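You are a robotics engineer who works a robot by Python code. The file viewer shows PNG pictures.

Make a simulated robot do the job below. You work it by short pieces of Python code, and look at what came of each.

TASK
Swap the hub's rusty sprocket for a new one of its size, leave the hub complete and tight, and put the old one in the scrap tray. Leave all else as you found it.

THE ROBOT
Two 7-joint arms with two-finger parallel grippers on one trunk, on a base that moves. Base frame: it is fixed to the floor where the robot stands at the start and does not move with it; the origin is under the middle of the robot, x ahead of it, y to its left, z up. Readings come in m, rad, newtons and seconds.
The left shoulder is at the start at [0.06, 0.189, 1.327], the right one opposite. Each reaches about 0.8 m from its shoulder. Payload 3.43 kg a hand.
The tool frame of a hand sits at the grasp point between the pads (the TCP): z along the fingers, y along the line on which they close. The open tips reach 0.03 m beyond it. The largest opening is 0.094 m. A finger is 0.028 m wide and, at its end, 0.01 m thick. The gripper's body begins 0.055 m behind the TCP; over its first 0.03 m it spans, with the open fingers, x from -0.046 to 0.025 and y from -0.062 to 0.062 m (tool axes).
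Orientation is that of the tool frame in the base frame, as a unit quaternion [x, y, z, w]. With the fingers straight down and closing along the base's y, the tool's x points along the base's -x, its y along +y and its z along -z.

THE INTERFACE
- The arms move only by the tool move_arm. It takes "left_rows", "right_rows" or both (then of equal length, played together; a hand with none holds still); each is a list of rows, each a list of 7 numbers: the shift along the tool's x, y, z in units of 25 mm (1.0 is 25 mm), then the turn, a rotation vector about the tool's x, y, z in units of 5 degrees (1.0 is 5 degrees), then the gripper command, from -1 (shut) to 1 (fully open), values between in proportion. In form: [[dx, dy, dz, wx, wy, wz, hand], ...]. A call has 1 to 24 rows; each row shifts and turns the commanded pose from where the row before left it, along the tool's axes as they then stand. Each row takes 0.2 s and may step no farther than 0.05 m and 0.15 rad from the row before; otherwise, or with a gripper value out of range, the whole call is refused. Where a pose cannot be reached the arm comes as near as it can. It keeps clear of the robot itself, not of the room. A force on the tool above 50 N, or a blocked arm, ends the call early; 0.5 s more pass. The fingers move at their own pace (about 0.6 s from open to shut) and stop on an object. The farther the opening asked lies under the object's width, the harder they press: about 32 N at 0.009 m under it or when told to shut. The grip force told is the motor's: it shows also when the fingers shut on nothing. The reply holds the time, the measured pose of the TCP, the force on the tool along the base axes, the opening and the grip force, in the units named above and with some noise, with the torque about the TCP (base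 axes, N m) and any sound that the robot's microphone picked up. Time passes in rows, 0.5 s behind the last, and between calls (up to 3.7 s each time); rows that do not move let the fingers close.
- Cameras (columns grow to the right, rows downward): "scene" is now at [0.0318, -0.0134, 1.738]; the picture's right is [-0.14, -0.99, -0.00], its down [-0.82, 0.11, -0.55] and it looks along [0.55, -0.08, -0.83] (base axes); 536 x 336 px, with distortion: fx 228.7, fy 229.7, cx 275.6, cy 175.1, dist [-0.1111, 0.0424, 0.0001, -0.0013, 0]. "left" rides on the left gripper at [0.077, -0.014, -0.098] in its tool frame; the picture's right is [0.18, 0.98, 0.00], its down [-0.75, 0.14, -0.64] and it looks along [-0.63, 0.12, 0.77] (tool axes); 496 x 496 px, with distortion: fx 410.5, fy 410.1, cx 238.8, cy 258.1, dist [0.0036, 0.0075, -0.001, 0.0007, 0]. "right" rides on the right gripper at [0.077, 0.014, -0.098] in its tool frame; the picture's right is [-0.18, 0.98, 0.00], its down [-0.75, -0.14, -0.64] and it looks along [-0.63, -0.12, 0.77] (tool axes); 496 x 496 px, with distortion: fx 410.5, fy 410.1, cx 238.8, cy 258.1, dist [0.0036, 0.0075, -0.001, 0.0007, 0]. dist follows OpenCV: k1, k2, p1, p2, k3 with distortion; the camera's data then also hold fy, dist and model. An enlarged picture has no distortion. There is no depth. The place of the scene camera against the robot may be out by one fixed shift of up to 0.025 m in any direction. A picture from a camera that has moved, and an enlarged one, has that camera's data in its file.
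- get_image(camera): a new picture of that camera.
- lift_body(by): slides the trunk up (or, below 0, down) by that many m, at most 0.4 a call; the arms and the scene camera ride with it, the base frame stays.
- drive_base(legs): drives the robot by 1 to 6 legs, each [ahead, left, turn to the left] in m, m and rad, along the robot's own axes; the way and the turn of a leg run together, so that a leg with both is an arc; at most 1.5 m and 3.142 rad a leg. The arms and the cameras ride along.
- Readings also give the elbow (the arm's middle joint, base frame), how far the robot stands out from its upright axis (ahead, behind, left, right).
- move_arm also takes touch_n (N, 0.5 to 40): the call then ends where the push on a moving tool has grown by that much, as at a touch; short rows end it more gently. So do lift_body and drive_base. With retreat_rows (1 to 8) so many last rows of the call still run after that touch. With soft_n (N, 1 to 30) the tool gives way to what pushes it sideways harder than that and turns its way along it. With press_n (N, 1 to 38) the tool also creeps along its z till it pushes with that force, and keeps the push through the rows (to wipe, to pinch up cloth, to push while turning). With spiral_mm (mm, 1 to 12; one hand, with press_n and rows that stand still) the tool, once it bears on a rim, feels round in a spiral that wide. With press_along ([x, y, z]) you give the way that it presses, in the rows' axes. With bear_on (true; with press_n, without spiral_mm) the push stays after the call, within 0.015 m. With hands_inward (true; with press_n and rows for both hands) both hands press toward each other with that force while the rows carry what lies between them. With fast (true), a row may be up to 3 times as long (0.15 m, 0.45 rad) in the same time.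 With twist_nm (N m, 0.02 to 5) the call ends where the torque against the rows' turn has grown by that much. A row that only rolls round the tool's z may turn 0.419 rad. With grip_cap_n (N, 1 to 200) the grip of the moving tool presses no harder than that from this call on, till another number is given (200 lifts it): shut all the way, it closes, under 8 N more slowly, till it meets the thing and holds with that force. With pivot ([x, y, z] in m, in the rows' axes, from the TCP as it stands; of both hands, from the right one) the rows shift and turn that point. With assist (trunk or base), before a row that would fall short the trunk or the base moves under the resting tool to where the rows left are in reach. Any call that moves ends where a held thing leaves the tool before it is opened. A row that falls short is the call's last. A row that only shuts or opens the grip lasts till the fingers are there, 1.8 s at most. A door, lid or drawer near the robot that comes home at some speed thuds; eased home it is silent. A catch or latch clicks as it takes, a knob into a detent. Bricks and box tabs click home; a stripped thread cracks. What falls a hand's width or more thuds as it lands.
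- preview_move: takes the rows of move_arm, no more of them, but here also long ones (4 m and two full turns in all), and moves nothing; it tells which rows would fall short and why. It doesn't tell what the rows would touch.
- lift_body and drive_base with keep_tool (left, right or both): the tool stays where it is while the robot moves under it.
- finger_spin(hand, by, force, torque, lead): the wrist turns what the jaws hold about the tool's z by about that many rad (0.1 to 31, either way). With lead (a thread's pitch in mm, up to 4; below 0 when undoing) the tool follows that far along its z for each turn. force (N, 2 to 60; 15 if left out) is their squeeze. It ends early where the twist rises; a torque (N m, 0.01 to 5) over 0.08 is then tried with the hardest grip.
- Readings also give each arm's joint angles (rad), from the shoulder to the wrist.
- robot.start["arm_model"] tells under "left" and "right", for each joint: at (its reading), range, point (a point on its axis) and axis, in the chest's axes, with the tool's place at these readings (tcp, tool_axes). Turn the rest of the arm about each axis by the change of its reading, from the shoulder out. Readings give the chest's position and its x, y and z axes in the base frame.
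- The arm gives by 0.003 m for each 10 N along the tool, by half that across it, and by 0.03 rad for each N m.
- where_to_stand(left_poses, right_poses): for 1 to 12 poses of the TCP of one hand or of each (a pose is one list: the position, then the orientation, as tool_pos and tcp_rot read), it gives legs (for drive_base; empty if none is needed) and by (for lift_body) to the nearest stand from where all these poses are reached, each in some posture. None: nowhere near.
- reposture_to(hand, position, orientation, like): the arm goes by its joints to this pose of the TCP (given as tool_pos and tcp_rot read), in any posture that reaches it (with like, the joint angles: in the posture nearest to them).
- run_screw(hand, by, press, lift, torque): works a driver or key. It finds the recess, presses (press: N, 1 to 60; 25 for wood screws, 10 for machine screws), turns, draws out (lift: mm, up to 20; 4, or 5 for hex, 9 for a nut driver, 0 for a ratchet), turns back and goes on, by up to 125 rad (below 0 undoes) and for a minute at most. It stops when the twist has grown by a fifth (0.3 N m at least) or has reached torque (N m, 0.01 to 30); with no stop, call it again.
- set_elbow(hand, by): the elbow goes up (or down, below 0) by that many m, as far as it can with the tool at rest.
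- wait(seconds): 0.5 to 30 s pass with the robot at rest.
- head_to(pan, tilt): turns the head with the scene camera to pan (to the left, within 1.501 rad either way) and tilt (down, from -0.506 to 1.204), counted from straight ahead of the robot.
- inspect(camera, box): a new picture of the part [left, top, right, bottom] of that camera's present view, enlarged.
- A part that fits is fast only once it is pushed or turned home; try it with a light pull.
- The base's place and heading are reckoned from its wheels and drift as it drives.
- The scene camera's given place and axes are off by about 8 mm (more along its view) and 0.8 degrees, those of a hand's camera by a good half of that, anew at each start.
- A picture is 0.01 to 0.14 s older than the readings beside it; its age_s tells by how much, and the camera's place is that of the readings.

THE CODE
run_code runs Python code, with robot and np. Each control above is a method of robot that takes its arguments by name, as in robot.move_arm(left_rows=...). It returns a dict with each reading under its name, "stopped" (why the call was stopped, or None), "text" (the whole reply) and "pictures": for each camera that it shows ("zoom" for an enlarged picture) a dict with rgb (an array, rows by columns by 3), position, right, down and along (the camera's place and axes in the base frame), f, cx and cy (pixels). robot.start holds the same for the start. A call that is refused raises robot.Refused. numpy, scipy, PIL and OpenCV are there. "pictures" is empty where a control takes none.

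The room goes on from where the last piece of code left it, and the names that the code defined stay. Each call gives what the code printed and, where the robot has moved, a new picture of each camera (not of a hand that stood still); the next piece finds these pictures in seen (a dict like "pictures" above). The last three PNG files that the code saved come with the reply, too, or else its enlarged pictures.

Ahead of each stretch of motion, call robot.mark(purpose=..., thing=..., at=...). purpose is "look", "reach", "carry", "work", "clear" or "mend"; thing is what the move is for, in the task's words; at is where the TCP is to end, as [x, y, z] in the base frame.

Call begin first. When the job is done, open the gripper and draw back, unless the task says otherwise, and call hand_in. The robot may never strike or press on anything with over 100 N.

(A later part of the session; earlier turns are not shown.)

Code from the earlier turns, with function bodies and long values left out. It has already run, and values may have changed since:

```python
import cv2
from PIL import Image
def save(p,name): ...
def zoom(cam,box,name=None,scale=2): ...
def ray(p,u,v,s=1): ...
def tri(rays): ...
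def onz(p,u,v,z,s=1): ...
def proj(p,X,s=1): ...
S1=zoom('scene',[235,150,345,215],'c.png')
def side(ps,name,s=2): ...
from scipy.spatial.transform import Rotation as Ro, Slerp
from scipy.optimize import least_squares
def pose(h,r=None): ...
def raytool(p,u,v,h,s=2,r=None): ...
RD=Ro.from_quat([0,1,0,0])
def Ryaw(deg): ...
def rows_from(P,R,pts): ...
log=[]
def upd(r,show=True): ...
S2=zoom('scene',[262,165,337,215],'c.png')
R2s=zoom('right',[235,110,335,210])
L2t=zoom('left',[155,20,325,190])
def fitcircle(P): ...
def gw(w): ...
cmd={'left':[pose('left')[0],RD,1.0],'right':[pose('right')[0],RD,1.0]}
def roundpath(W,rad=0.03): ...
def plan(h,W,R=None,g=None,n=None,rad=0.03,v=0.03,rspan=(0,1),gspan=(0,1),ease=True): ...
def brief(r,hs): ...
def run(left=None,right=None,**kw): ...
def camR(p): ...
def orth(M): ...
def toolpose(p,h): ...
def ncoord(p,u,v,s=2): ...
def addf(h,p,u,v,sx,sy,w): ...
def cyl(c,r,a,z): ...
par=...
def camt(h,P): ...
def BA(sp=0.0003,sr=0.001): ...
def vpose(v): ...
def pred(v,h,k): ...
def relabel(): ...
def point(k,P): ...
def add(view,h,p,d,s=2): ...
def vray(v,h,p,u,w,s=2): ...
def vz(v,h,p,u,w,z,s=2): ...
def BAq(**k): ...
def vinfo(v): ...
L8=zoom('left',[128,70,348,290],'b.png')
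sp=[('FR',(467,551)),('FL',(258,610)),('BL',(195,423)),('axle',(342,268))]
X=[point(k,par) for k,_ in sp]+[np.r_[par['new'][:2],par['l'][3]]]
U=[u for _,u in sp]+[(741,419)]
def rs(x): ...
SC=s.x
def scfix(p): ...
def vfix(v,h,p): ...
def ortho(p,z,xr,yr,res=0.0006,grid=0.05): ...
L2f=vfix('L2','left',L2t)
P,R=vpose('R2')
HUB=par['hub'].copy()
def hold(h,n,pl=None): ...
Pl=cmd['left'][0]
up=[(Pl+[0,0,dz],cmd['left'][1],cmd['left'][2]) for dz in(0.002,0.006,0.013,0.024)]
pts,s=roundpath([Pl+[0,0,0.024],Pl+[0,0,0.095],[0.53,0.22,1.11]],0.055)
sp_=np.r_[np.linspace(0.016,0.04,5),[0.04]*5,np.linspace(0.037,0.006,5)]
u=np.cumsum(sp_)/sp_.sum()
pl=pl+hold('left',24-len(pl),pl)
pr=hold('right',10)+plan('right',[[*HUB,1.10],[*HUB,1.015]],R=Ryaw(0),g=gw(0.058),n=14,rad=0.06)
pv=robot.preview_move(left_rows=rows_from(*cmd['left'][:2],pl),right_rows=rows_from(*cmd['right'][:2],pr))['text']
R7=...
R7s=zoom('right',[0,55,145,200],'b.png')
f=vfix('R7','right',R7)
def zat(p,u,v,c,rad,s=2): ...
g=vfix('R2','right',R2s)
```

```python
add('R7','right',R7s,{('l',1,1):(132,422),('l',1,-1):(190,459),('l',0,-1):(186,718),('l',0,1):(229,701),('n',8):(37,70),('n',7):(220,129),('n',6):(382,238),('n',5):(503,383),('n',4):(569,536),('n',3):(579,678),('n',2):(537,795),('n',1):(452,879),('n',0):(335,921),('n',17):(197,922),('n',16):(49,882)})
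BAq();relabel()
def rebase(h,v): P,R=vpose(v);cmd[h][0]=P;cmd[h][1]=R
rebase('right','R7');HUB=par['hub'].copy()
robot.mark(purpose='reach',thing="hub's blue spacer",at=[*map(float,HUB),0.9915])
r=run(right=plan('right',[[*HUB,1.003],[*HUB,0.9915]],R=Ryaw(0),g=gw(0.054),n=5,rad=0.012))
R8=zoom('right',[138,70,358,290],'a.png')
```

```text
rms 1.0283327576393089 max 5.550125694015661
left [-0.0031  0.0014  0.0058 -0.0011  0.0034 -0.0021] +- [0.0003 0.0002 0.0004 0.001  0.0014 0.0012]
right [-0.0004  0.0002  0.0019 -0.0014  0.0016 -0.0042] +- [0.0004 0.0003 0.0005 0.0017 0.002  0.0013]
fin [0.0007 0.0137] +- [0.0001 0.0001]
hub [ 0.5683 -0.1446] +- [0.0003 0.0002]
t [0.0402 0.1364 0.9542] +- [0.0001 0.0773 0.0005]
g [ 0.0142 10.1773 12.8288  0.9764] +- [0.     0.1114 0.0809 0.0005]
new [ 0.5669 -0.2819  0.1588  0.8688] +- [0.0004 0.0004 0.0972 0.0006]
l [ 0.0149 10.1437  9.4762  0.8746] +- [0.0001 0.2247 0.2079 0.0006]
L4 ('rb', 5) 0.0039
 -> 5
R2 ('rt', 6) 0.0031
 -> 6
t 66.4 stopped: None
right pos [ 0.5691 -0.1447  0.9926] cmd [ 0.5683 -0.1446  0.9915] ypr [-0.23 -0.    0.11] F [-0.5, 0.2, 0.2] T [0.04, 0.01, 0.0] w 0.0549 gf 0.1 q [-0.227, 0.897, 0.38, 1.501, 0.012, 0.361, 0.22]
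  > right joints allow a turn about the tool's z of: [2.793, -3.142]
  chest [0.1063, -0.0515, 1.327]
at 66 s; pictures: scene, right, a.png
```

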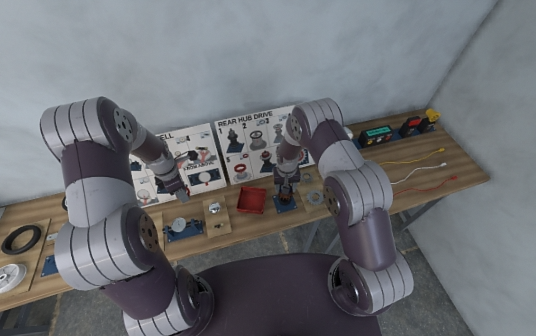

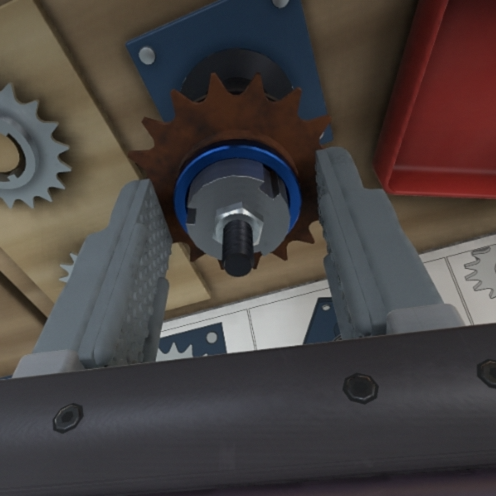

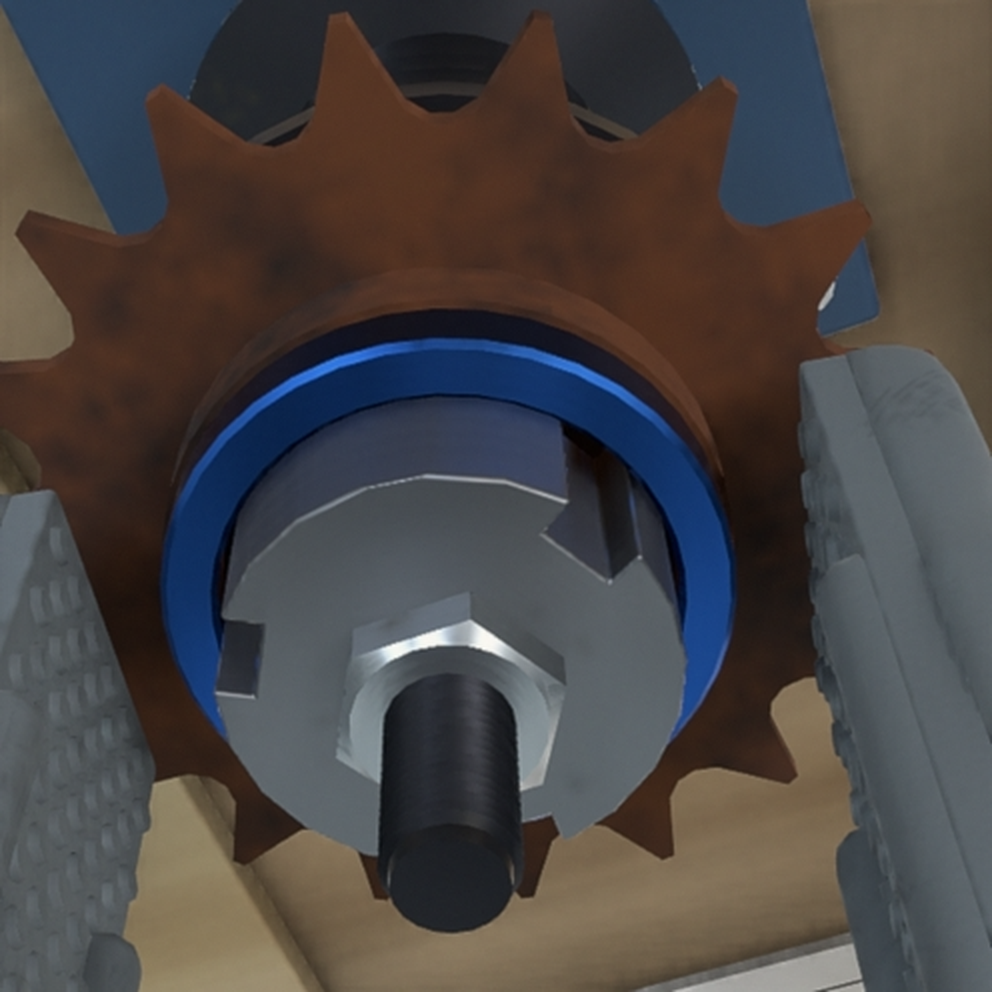

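```python
add('R8','right',R8,{('g',1,1):(541,533),('g',1,-1):(610,583),('g',2,-1):(264,623),('g',2,1):(257,698),('g',0,1):(552,815),('t',9):(340,22),('t',10):(153,97),('t',11):(21,225),('t',16):(240,862),('t',1):(667,857),('t',2):(793,780),('t',6):(867,214),('t',7):(729,90),('t',8):(541,21),'axle':(450,881)})
BAq();relabel();vinfo('R8')
P,R=vpose('R8');q=R.inv().apply(np.r_[par['hub'],par['g'][3]]-P)
if 0.0145<q[2]<0.0165 and np.linalg.norm(q[:2])<0.0012:
    r=run(right=[(cmd['right'][0],cmd['right'][1],gw(0.037))]*2)
    R9=zoom('right',[138,70,358,290],'a.png')
```

```text
rms 1.0286002841559345 max 5.5574754524883145
left [-0.0031  0.0015  0.0058 -0.0011  0.0035 -0.002 ] +- [0.0003 0.0002 0.0004 0.001  0.0014 0.0012]
right [-0.0006  0.0001  0.0017 -0.0019  0.0035 -0.0044] +- [0.0004 0.0003 0.0005 0.0014 0.0018 0.0013]
fin [0.0007 0.0137] +- [0.0001 0.0001]
hub [ 0.5684 -0.1447] +- [0.0003 0.0002]
t [0.0402 0.1255 0.9543] +- [0.0001 0.0737 0.0005]
g [ 0.0142 10.1523 12.8604  0.9765] +- [0.     0.1046 0.0753 0.0004]
new [ 0.567  -0.282   0.1527  0.869 ] +- [0.0004 0.0004 0.096  0.0006]
l [ 0.0149 10.1363  9.4765  0.8748] +- [0.0001 0.224  0.2079 0.0006]
L4 ('rb', 5) 0.0039
 -> 5
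R2 ('rt', 6) 0.0031
 -> 6
R8 [ 0.5691 -0.1447  0.9914] [-0.18  0.1   0.18] hub top in tool [ 0.0007 -0.      0.0149]
t 67.2 stopped: None
right pos [ 0.569  -0.1449  0.9929] cmd [ 0.5683 -0.1446  0.9915] ypr [-0.23  0.11  0.11] F [-0.3, -0.2, -0.3] T [-0.01, 0.0, -0.02] w 0.0425 gf 17.2 q [-0.227, 0.897, 0.38, 1.501, 0.01, 0.361, 0.222]
  > left_mean force: [0.28, -0.29, -0.01]
  > right_mean force: [-0.02, 0.61, 0.17]
  > right joints allow a turn about the tool's z of: [2.793, -3.142]
  chest [0.1063, -0.0515, 1.327]
at 67 s; pictures: scene, right, a.png
```

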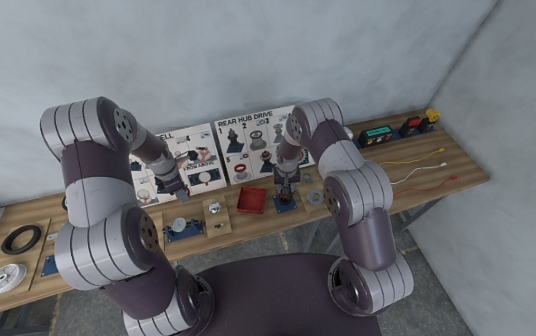

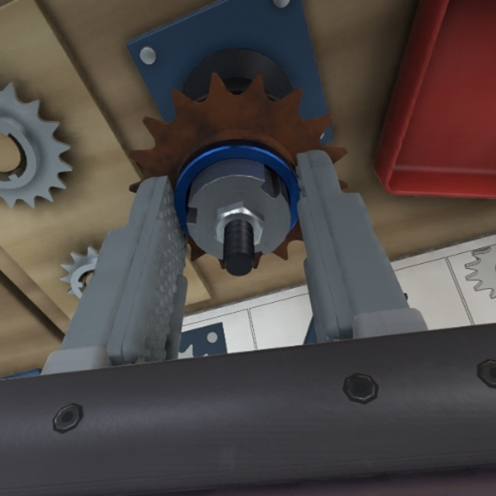

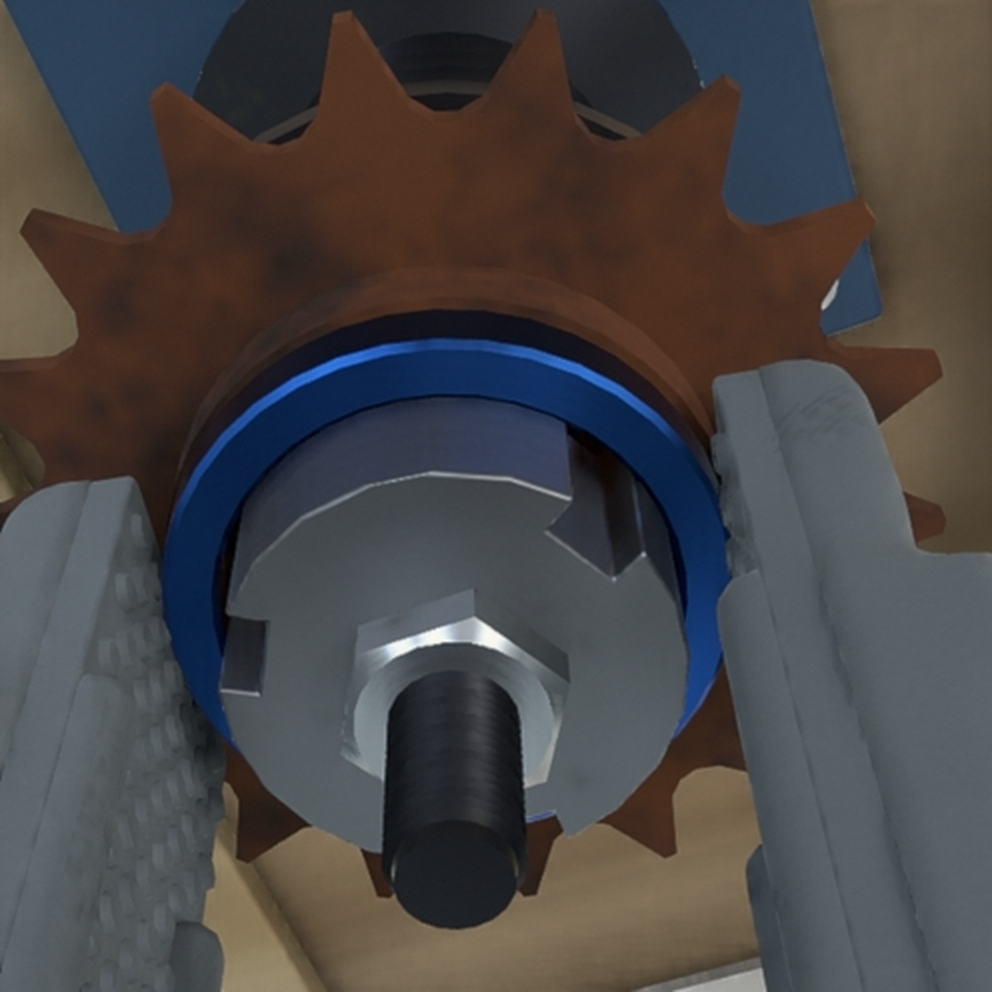

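```python
SP=np.array([0.485,-0.02])
robot.mark(purpose='carry',thing="hub's blue spacer",at=[0.485,-0.02,0.879])
r=run(right=plan('right',[cmd['right'][0]+[0,0,0.022]],n=5),touch_n=12)
R10=zoom('right',[138,70,358,290],'a.png',1.5)
```

```text
t 68.6 stopped: None
right pos [ 0.5692 -0.1458  1.014 ] cmd [ 0.5683 -0.1446  1.0135] ypr [-0.23  0.11  0.11] F [0.1, 0.0, 0.0] T [0.02, 0.0, -0.01] w 0.0425 gf 17.2 q [-0.227, 0.838, 0.375, 1.538, 0.009, 0.391, 0.223]
  > right joints allow a turn about the tool's z of: [2.793, -3.142]
  chest [0.1062, -0.0515, 1.327]
at 69 s; pictures: scene, right, a.png
```

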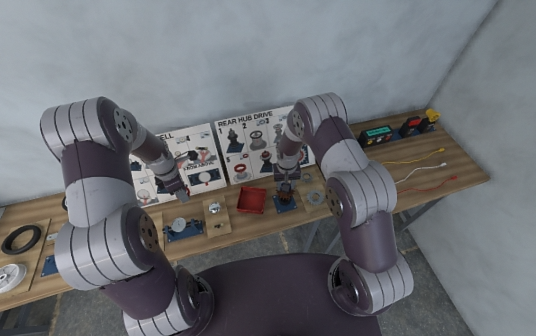

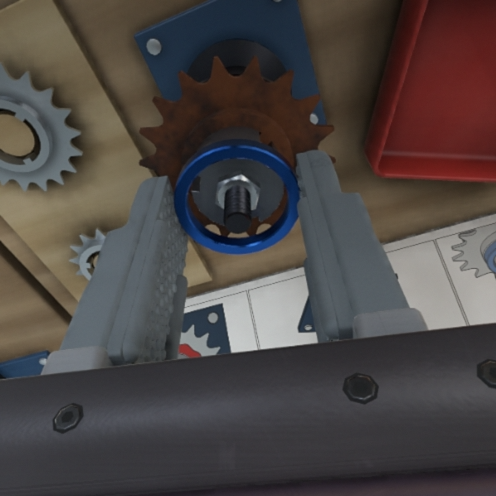

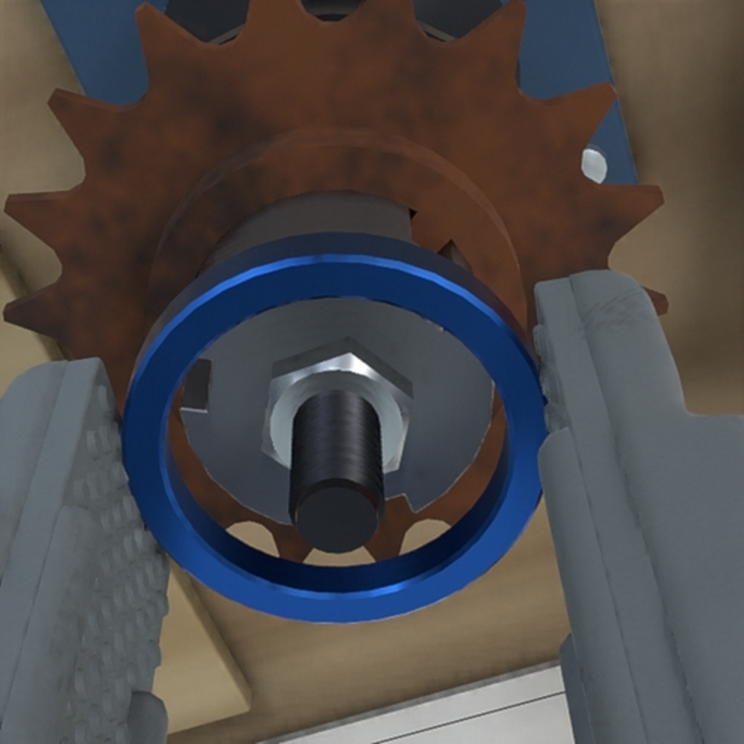

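```python
def sync(h,r,keepR=True):
    P,R=pose(h,r)
    if h in r['pictures']:
        P2,R2_=toolpose(r['pictures'][h],h);P=(P+P2)/2
    cmd[h][0]=P
    if not keepR: cmd[h][1]=R
p0=cmd['right'][0]
r=run(right=plan('right',[[p0[0],p0[1],1.06],[*SP,1.02],[*SP,0.890]],rad=[0.028,0.07],v=0.04))
sync('right',r)
r=run(right=plan('right',[[*cmd['right'][0][:2],0.872]],n=12,ease=False),touch_n=3)
sync('right',r);print(cmd['right'][0])
R11=zoom('right',[138,70,358,290],'a.png',1.5)
```

```text
t 71.4 stopped: None
right pos [ 0.4861 -0.0211  0.8901] cmd [ 0.485 -0.02   0.89 ] ypr [-0.23 -0.    0.11] F [-0.2, -0.5, -0.2] T [0.05, 0.0, -0.01] w 0.0425 gf 17.5 q [-0.595, 1.136, 0.457, 1.354, 0.016, 0.188, 0.583]
  > right joints allow a turn about the tool's z of: [2.443, -3.491]
  chest [0.1053, -0.05, 1.3264]
t 73.8 stopped: stopped in row 10 (right hand): the force on the tool changed by as much as was asked; the commanded pose now lies on the row's line, as far along as the tool got
right pos [ 0.4849 -0.0205  0.8817] cmd [ 0.4861 -0.0211  0.872 ] ypr [-0.11  0.11  0.11] F [0.1, 0.1, 0.2] T [0.0, 0.0, -0.02] w 0.0425 gf 16.8 q [-0.599, 1.171, 0.454, 1.325, 0.016, 0.187, 0.586]
  > right joints allow a turn about the tool's z of: [2.443, -3.491]
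  > stopped in row 10 (right hand): the force on the tool changed by as much as was asked; the commanded pose now lies on the row's line, as far along as the tool got
  chest [0.1054, -0.0499, 1.3263]
[ 0.4849 -0.0205  0.8817]
at 74 s; pictures: scene, right, a.png
```

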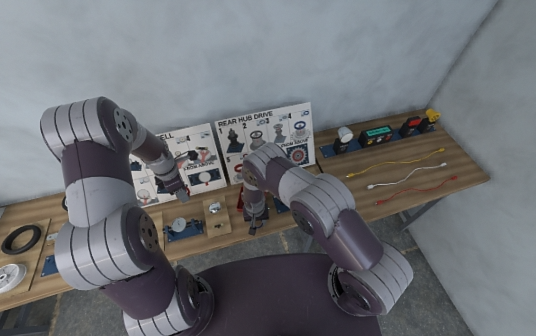

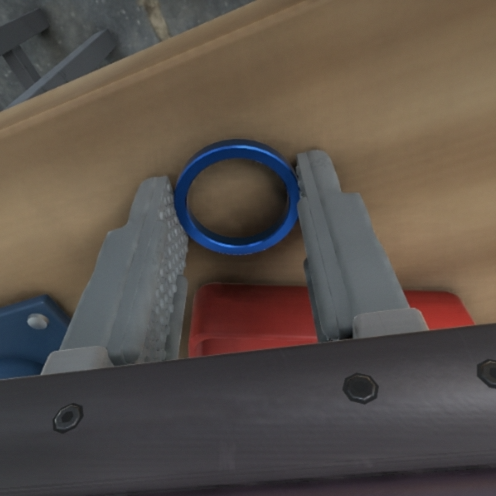

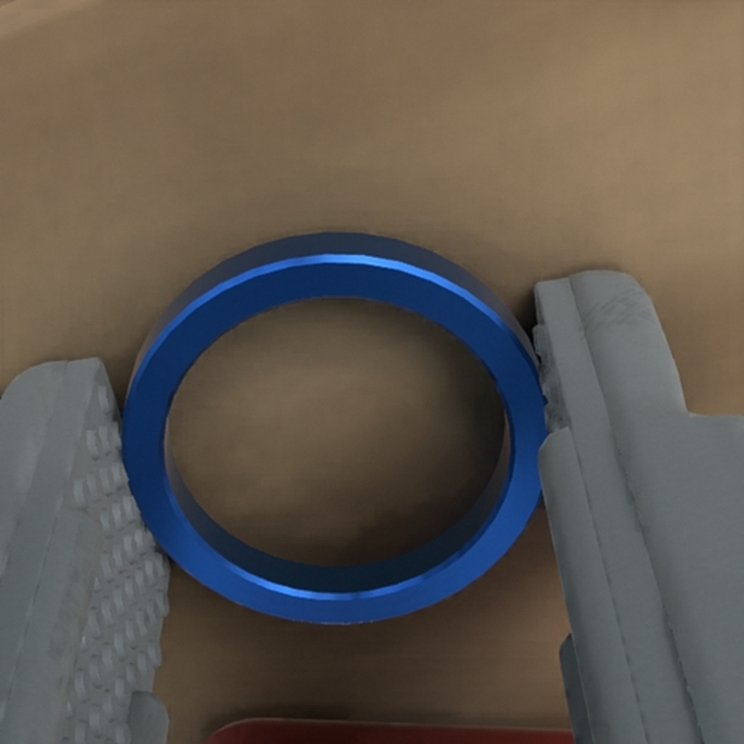

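```python
SPpos=(cmd['right'][0]+toolpose(R11,'right')[0])/2;print(SPpos,toolpose(R11,'right')[0])
cmd['right'][0]=SPpos.copy();cmd['right'][1]=Ro.from_euler('zyx',[-0.17,0.07,0.11],degrees=True)*RD
robot.mark(purpose='clear',thing="hub's blue spacer",at=[0.485,-0.02,0.95])
r=run(right=[(cmd['right'][0],cmd['right'][1],gw(0.056))])
robot.mark(purpose='reach',thing="rusty sprocket",at=[*map(float,HUB),0.9855])
r=run(right=plan('right',[[*SPpos[:2],1.05],[*HUB,1.06],[*HUB,1.008]],R=Ryaw(0),rad=[0.07,0.03],v=0.04))
R12=zoom('right',[138,50,358,270],'a.png')
```

```text
[ 0.485  -0.0202  0.8807] [ 0.485  -0.0198  0.8796]
t 74.5 stopped: None
right pos [ 0.4846 -0.0204  0.8819] cmd [ 0.485  -0.0202  0.8807] ypr [-0.11  0.11  0.11] F [-0.7, 0.2, -0.1] T [-0.01, 0.0, 0.0] w 0.0563 gf 0.0 q [-0.599, 1.171, 0.454, 1.325, 0.016, 0.19, 0.586]
  > left_mean force: [-0.26, -0.06, -0.24]
  > right_mean force: [-0.28, -0.2, 0.18]
  > right joints allow a turn about the tool's z of: [2.443, -3.491]
  chest [0.1053, -0.0499, 1.3264]
t 77.7 stopped: None
right pos [ 0.5689 -0.1445  1.0066] cmd [ 0.5683 -0.1446  1.008 ] ypr [0.23 0.   0.23] F [-0.5, -0.4, -0.8] T [0.0, 0.02, -0.02] w 0.0563 gf 0.0 q [-0.227, 0.834, 0.415, 1.501, 0.014, 0.386, 0.209]
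  > right joints allow a turn about the tool's z of: [2.793, -3.142]
  chest [0.1041, -0.0505, 1.3264]
at 78 s; pictures: scene, right, a.png
```

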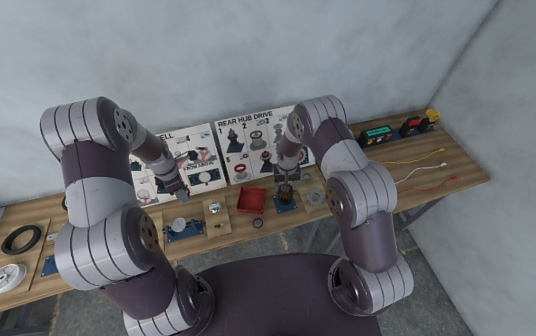

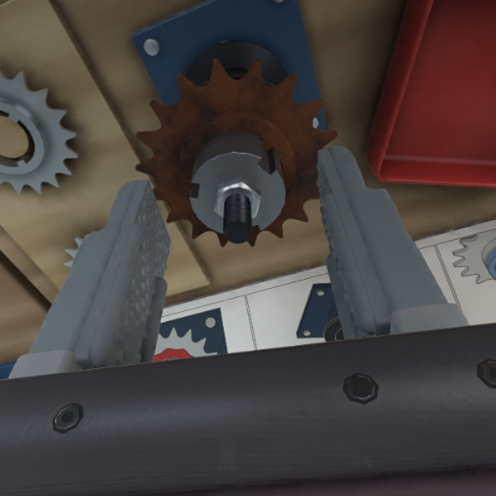

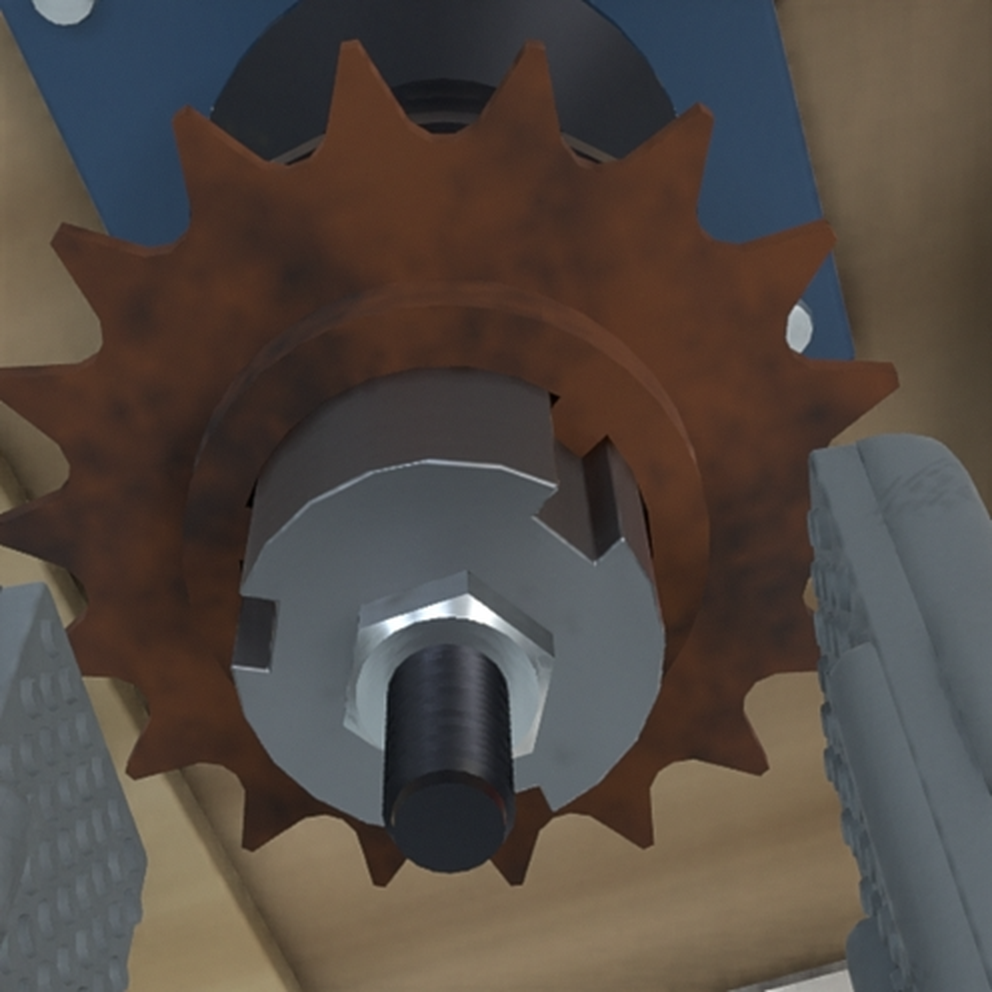

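```python
add('R12','right',R12,{('g',1,1):(534,516),('g',1,-1):(595,563),('g',2,-1):(276,600),('g',2,1):(270,670),('g',0,1):(541,785),('t',9):(351,49),('t',10):(180,117),('t',11):(56,235),('t',15):(131,777),('t',16):(247,849),('t',17):(380,886),('t',0):(517,885),('t',1):(647,848),('t',2):(763,772),('t',5):(896,378),('t',6):(829,232),('t',7):(705,116),('t',8):(536,50),'axle':(448,827)})
BAq();relabel();vinfo('R12');rebase('right','R12');HUB=par['hub'].copy()
pl=plan('right',[[*HUB,0.9860]],R=Ryaw(0),n=5)
r=run(right=pl)
if abs(r['right_force'][2])<4:
    r=run(right=[(cmd['right'][0],cmd['right'][1],gw(0.035))]*2)
    R13=zoom('right',[138,70,358,290],'a.png')
    if 0.040<r['right_gripper_width']<0.046:
        robot.mark(purpose='carry',thing="rusty sprocket",at=[0.591,-0.001,0.888])
        r=run(right=plan('right',[cmd['right'][0]+[0,0,0.030]],n=6),touch_n=15)
        R14=zoom('right',[98,50,378,330],'b.png')
```

```text
rms 1.0183958546553897 max 5.548231116994185
left [-0.0032  0.0015  0.0057 -0.001   0.0039 -0.0018] +- [0.0003 0.0002 0.0004 0.001  0.0014 0.0012]
right [-0.0008  0.      0.0015 -0.0024  0.0051 -0.0046] +- [0.0003 0.0002 0.0005 0.0013 0.0016 0.0012]
fin [0.0007 0.0137] +- [0.0001 0.0001]
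hub [ 0.5685 -0.1448] +- [0.0003 0.0002]
t [0.0402 0.112  0.9545] +- [0.0001 0.0716 0.0005]
g [ 0.0142 10.1253 12.8506  0.9767] +- [0.     0.1003 0.0714 0.0004]
new [ 0.567  -0.2821  0.1469  0.8691] +- [0.0004 0.0004 0.0954 0.0006]
l [ 0.0149 10.1293  9.4772  0.8749] +- [0.0001 0.2238 0.208  0.0006]
L4 ('rb', 5) 0.0039
 -> 5
R2 ('rt', 6) 0.003
 -> 6
R12 [ 0.5692 -0.1448  1.0074] [0.33 0.01 0.37] hub top in tool [ 0.0008 -0.0002  0.0307]
t 78.9 stopped: None
right pos [ 0.5682 -0.1459  0.9866] cmd [ 0.5685 -0.1448  0.986 ] ypr [-0.23  0.11 -0.11] F [0.5, -0.5, 0.7] T [0.04, 0.0, -0.01] w 0.0563 gf 0.1 q [-0.232, 0.894, 0.422, 1.464, -0.009, 0.363, 0.244]
  > right joints allow a turn about the tool's z of: [2.618, -3.142]
  chest [0.1041, -0.0505, 1.3264]
t 79.7 stopped: None
right pos [ 0.5679 -0.1454  0.987 ] cmd [ 0.5685 -0.1448  0.986 ] ypr [-0.23 -0.34 -0.34] F [0.5, -1.2, 1.3] T [-0.02, -0.01, 0.01] w 0.0434 gf 26.3 q [-0.234, 0.888, 0.426, 1.47, -0.019, 0.353, 0.257]
  > left_mean force: [0.31, -0.03, 0.01]
  > right_mean force: [0.21, -0.66, 0.64]
  > right joints allow a turn about the tool's z of: [2.618, -3.142]
  chest [0.1041, -0.0506, 1.3264]
t 81.5 stopped: stopped in row 6 (right hand): the held thing left the tool; the commanded pose is now the measured one
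right pos [ 0.5672 -0.1434  1.0172] cmd [ 0.5685 -0.1448  1.016 ] ypr [-0.23 -0.46 -0.34] F [-0.7, -0.3, -0.4] T [-0.02, 0.02, -0.02] w 0.0353 gf 0.1 q [-0.234, 0.806, 0.415, 1.518, -0.017, 0.394, 0.253]
  > right joints allow a turn about the tool's z of: [2.618, -3.142]
  > stopped in row 6 (right hand): the held thing left the tool; the commanded pose is now the measured one
  chest [0.1041, -0.0504, 1.3264]
at 81 s; pictures: scene, right, a.png, b.png
```

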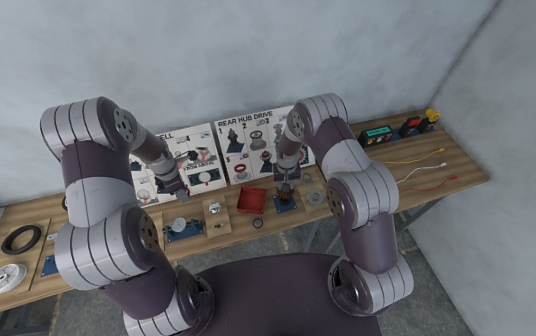

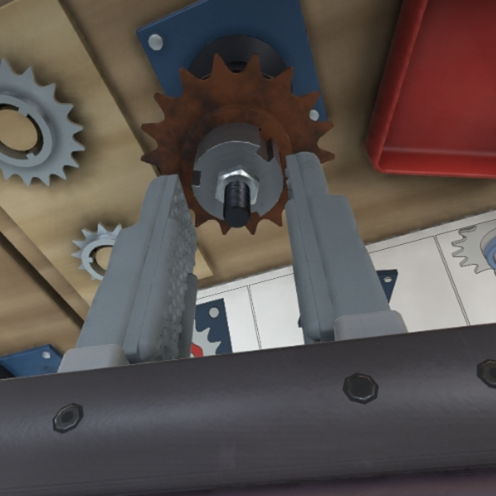

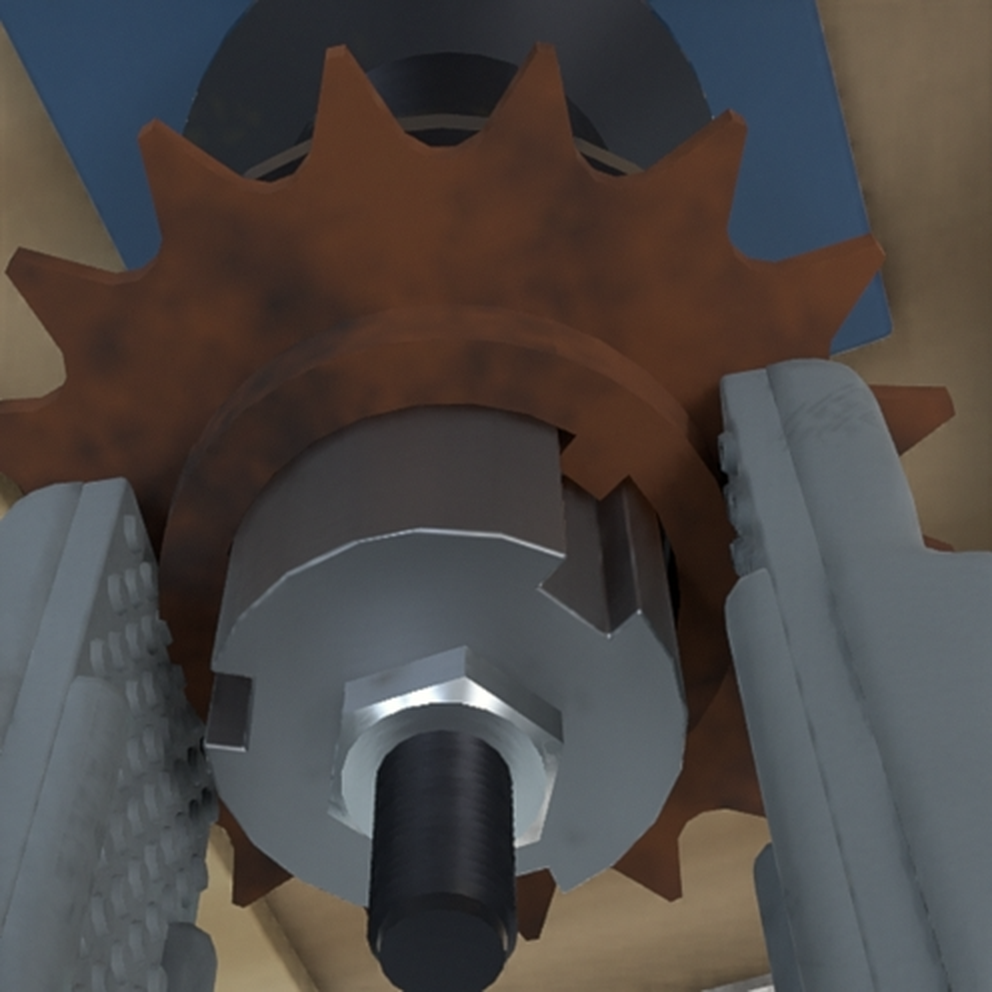

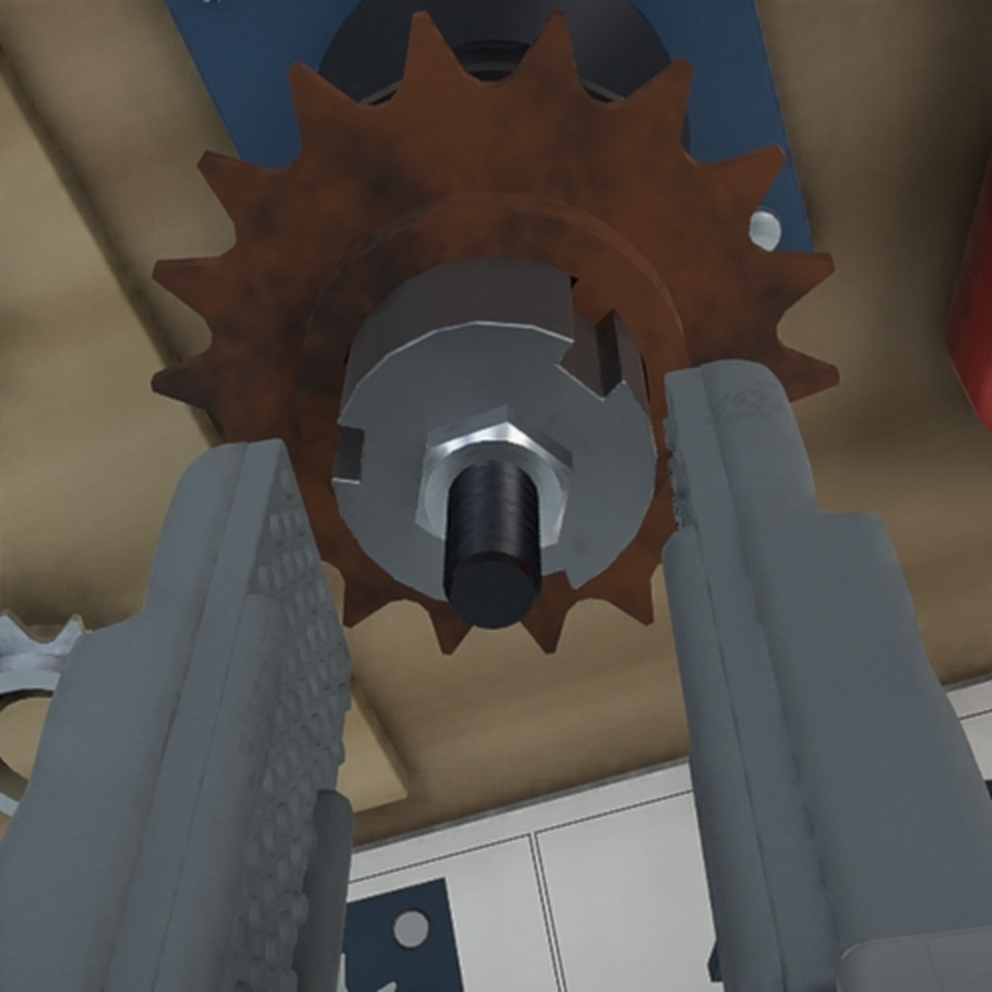

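```python
R15=zoom('right',[138,40,358,260],'a.png')
add('R13','right',R13,{('g',1,1):(539,586),('g',1,-1):(608,637),('g',2,-1):(253,677),('g',2,1):(246,751),('g',0,1):(550,867),('t',9):(337,55),('t',10):(146,133),('t',11):(11,263),('t',16):(239,904),('t',1):(674,899),('t',5):(951,403),('t',6):(878,251),('t',7):(738,122),('t',8):(545,54)})
add('R14','right',R14,{('g',1,1):(558,364),('g',1,-1):(604,399),('g',2,-1):(364,429),('g',2,1):(360,483),('g',0,1):(565,570),'axle':(491,593)})
BAq();vinfo('R13');vinfo('R14')
f=vfix('R14','right',R14)
tt={9:(421,18),10:(294,71),11:(202,160),12:(154,271),13:(152,386),16:(347,626),17:(448,654),0:(550,653),1:(648,623),4:(838,378),5:(832,265),6:(780,155),7:(685,67),8:(558,19)}
PP=np.array([onz(f,*uv,par['t'][2],2) for uv in tt.values()]);c,rr,e=fitcircle(PP);print(c,rr,e)
print(np.mean([((np.degrees(np.arctan2(*(p[:2]-c)[::-1]))-20*k+180)%360-180) for k,p in zip(tt,PP)]))
print(log[-1]['text'])
S4=zoom('scene',[266,172,311,202],'b.png')
```

```text
rms 1.0441802293735485 max 5.514400831630303
left [-0.0033  0.0015  0.0056 -0.0008  0.0049 -0.0019] +- [0.0003 0.0002 0.0004 0.001  0.0014 0.0012]
right [-0.001   0.0002  0.0015 -0.0016  0.0067 -0.004 ] +- [0.0003 0.0002 0.0004 0.0012 0.0015 0.0012]
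fin [0.0007 0.0137] +- [0.0001 0.0001]
hub [ 0.5684 -0.1449] +- [0.0003 0.0002]
t [0.0402 0.1213 0.9545] +- [0.0001 0.0706 0.0004]
g [ 0.0142 10.1529 12.8341  0.9768] +- [0.     0.0948 0.0659 0.0004]
new [ 0.5669 -0.2822  0.1542  0.8692] +- [0.0004 0.0004 0.0951 0.0006]
l [ 0.0149 10.139   9.4786  0.875 ] +- [0.0001 0.2239 0.2084 0.0006]
R13 [ 0.5684 -0.1445  0.9861] [-0.31 -0.36 -0.46] hub top in tool [ 0.     -0.0004  0.0093]
R14 [ 0.569  -0.1445  1.0164] [-0.15 -0.36 -0.39] hub top in tool [ 0.0008 -0.0002  0.0396]
[ 0.5688 -0.1452] 0.04009236121517995 8.62507371630241e-05
0.13238051634229261
clock: 81.5
left_tool_pos: [0.5267, 0.2192, 1.1089]
left_tcp_rot: [0.835, -0.551, 0.0, 0.002]
left_force: [0.0, 0.2, -0.3]
left_torque: [0.01, -0.03, 0.04]
left_gripper_width: 0.0474
left_gripper_force: 23.2
left_joint angles: [0.223, 0.389, 0.576, 1.674, 0.009, 0.501, 1.742]
left_elbow: [0.3674, 0.1855, 1.537]
right_tool_pos: [0.5672, -0.1434, 1.0172]
right_tcp_rot: [0.002, 1.0, -0.003, 0.004]
right_force: [-0.7, -0.3, -0.4]
right_torque: [-0.02, 0.02, -0.02]
right_gripper_width: 0.0353
right_gripper_force: 0.1
right_joint angles: [-0.234, 0.806, 0.415, 1.518, -0.017, 0.394, 0.253]
right_elbow: [0.4335, -0.1753, 1.4546]
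right joints allow a turn about the tool's z of: [2.618, -3.142]
trunk travel left (down, up): [-0.899, 0.091]
robot x, y, heading: [0.1062, -0.052, 0.001]
stands out: [0.513, 0.243, 0.32, 0.267]
chest position: [0.1041, -0.0504, 1.3264]
chest axes: [[1.0, 0.0011, -0.002], [-0.0011, 1.0, -0.0006], [0.002, 0.0006, 1.0]]
head pan, tilt: [-0.136, 0.983]
stopped in row 6 (right hand): the held thing left the tool; the commanded pose is now the measured one
at 81 s; pictures: a.png, b.png
```

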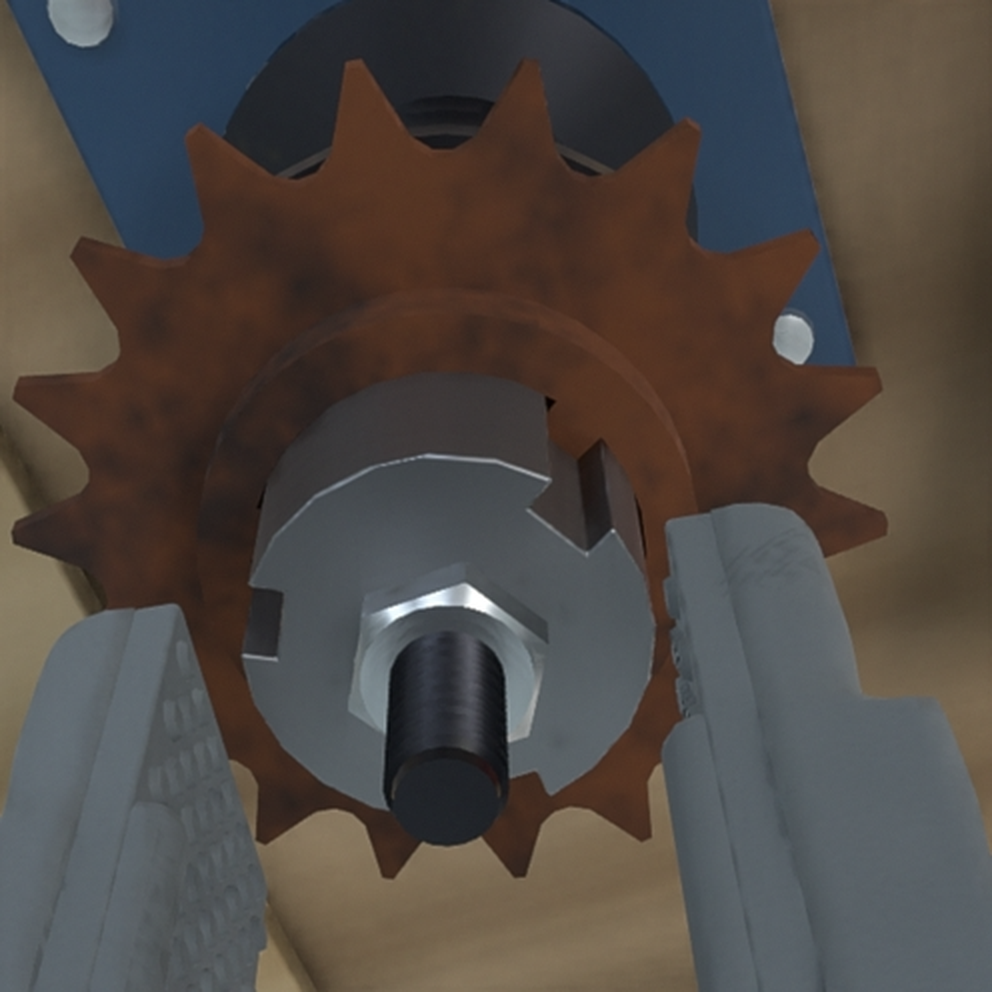

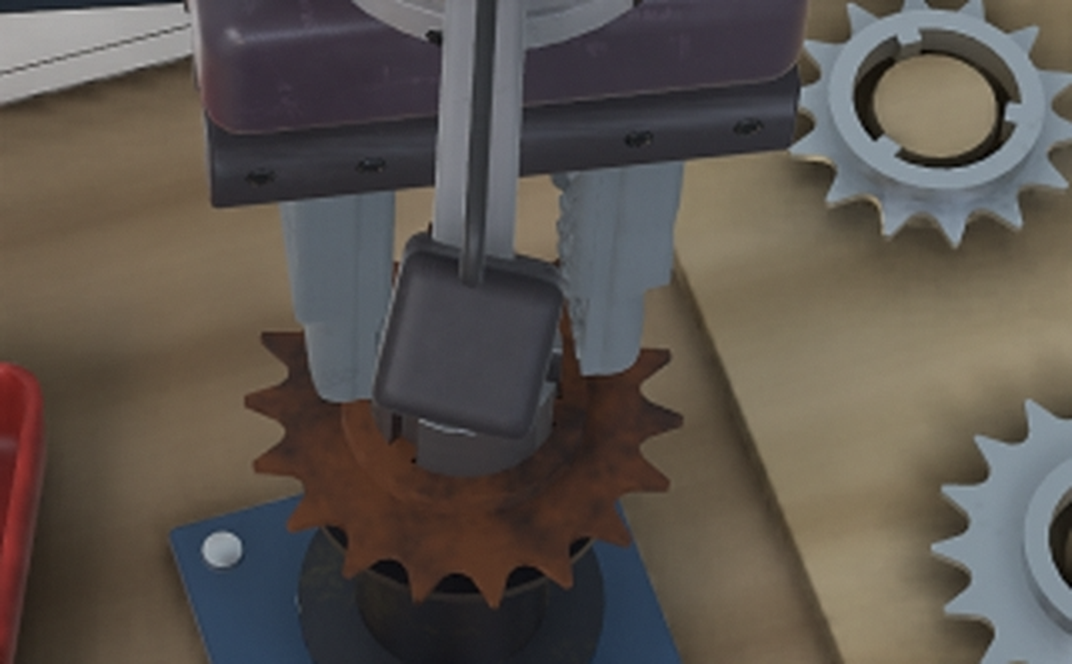

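```python
rebase('right','R14');HUB=par['hub'].copy();cmd['right'][2]=gw(0.035)
robot.mark(purpose='mend',thing="rusty sprocket",at=[*map(float,HUB),0.977])
pl=plan('right',[[*HUB,0.977]],R=Ryaw(0),n=7)
pl=[(p,R,1.0) for p,R,g in pl]
r=run(right=pl,touch_n=8)
if r['stopped'] is None:
    r=run(right=[(cmd['right'][0],cmd['right'][1],-1.0)]*2)
    R16=zoom('right',[88,60,388,360],'a.png')
    p0=cmd['right'][0].copy()
    r=run(right=[(p0+[0,0,dz],cmd['right'][1],-1.0) for dz in(0.001,0.002,0.003,0.004,0.004,0.004)])
    R17=zoom('right',[88,60,388,360],'b.png')
```

```text
t 83.6 stopped: None
right pos [ 0.5685 -0.1454  0.9763] cmd [ 0.5684 -0.1449  0.977 ] ypr [-0.11 -0.11 -0.  ] F [0.5, 0.4, 0.1] T [0.0, -0.01, 0.01] w 0.0938 gf 0.1 q [-0.229, 0.915, 0.431, 1.447, 0.0, 0.346, 0.232]
  > right joints allow a turn about the tool's z of: [2.793, -3.142]
  chest [0.1042, -0.0504, 1.3264]
t 84.6 stopped: None
right pos [ 0.5683 -0.1454  0.9766] cmd [ 0.5684 -0.1449  0.977 ] ypr [-0.11  0.11 -0.11] F [-0.7, 0.5, 0.3] T [-0.03, 0.02, -0.01] w 0.077 gf 31.4 q [-0.229, 0.916, 0.429, 1.445, -0.002, 0.351, 0.234]
  > left_mean force: [-0.16, 0.26, -0.05]
  > right_mean force: [0.08, -0.24, -0.01]
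  > right joints allow a turn about the tool's z of: [2.793, -3.142]
  chest [0.1042, -0.0504, 1.3264]
t 85.9 stopped: None
right pos [ 0.5686 -0.1458  0.981 ] cmd [ 0.5684 -0.1449  0.981 ] ypr [-0.11  0.11 -0.11] F [-0.4, 1.2, -1.4] T [0.0, 0.01, 0.0] w 0.077 gf 31.6 q [-0.23, 0.904, 0.429, 1.454, -0.002, 0.356, 0.236]
  > left_mean force: [-0.14, 0.11, -0.38]
  > right_mean force: [0.0, 0.08, -0.55]
  > right joints allow a turn about the tool's z of: [2.793, -3.142]
  chest [0.1042, -0.0504, 1.3264]
at 86 s; pictures: scene, right, a.png, b.png
```

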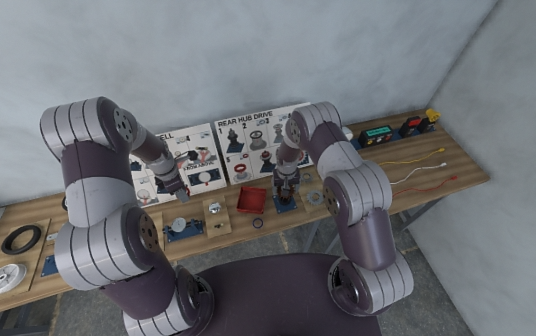

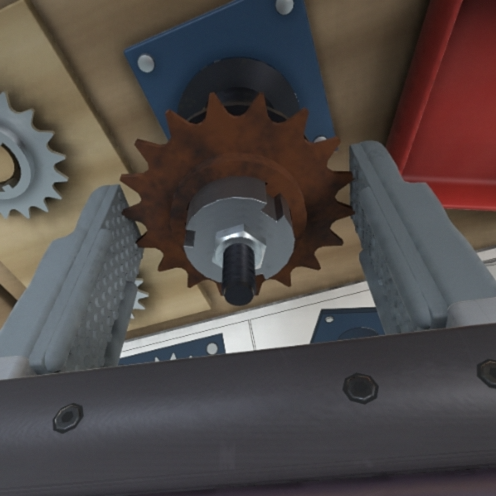

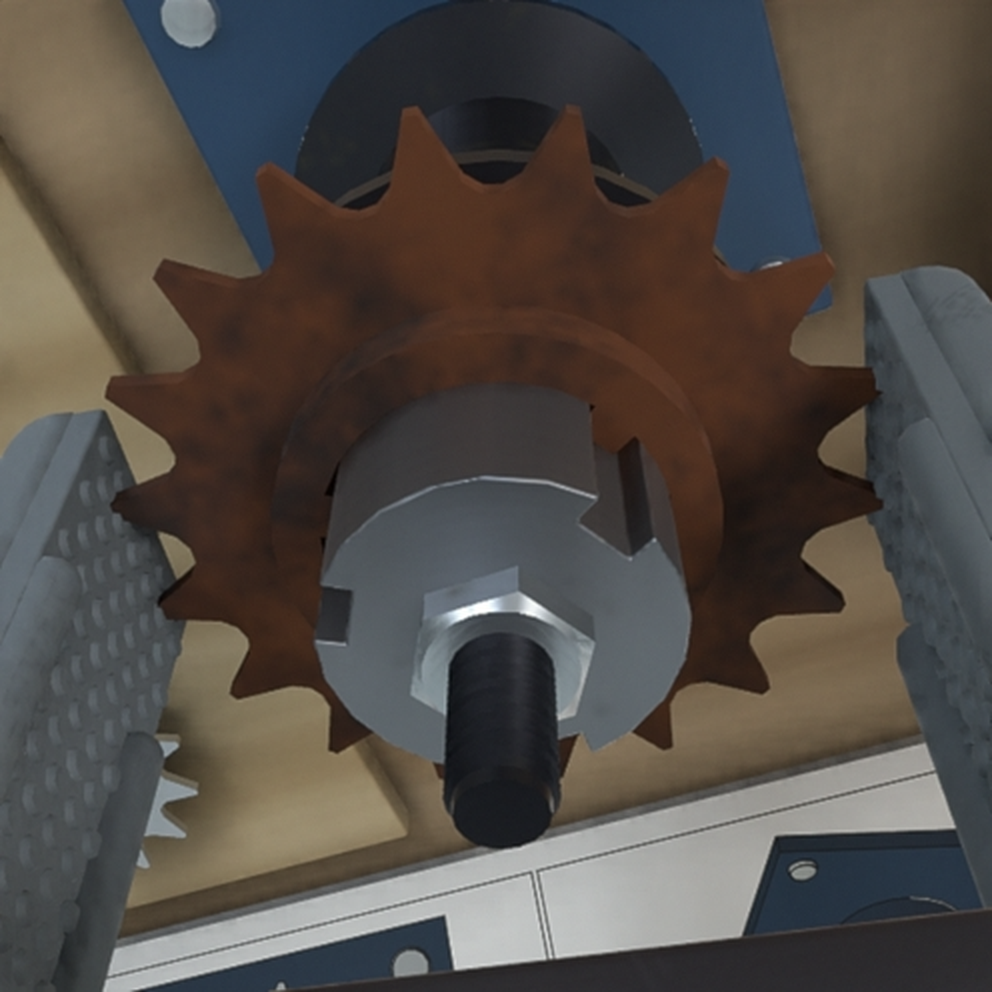

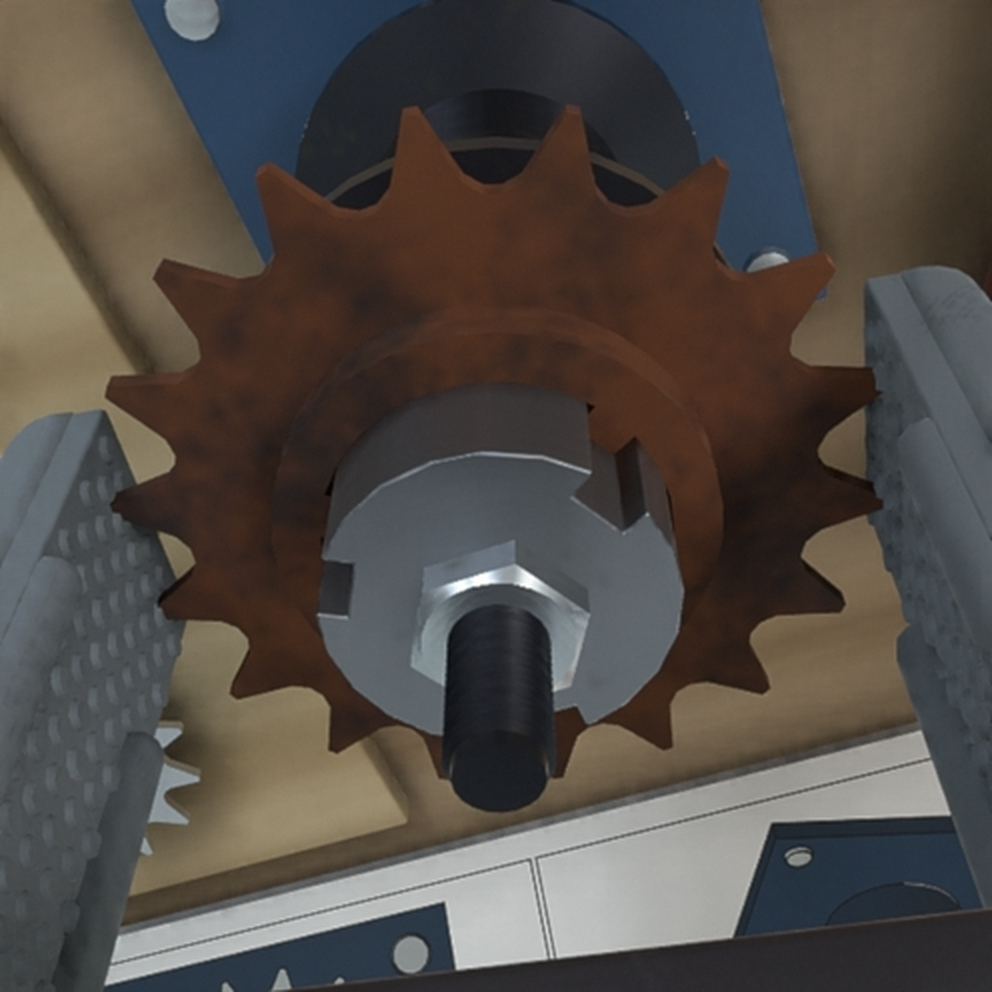

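```python
robot.mark(purpose='carry',thing="rusty sprocket",at=[0.591,-0.001,0.886])
r=run(right=plan('right',[cmd['right'][0]+[0,0,0.026]],n=7,ease=False),touch_n=12)
R18=zoom('right',[88,60,388,360],'a.png')
```

```text
t 87.8 stopped: None
right pos [ 0.5679 -0.1443  1.0068] cmd [ 0.5684 -0.1449  1.007 ] ypr [-0.11  0.11 -0.11] F [-0.3, -0.3, -0.7] T [-0.01, 0.02, 0.03] w 0.077 gf 32.8 q [-0.23, 0.833, 0.421, 1.497, -0.002, 0.391, 0.236]
  > right joints allow a turn about the tool's z of: [2.793, -3.142]
  chest [0.104, -0.0504, 1.3264]
at 88 s; pictures: scene, right, a.png
```

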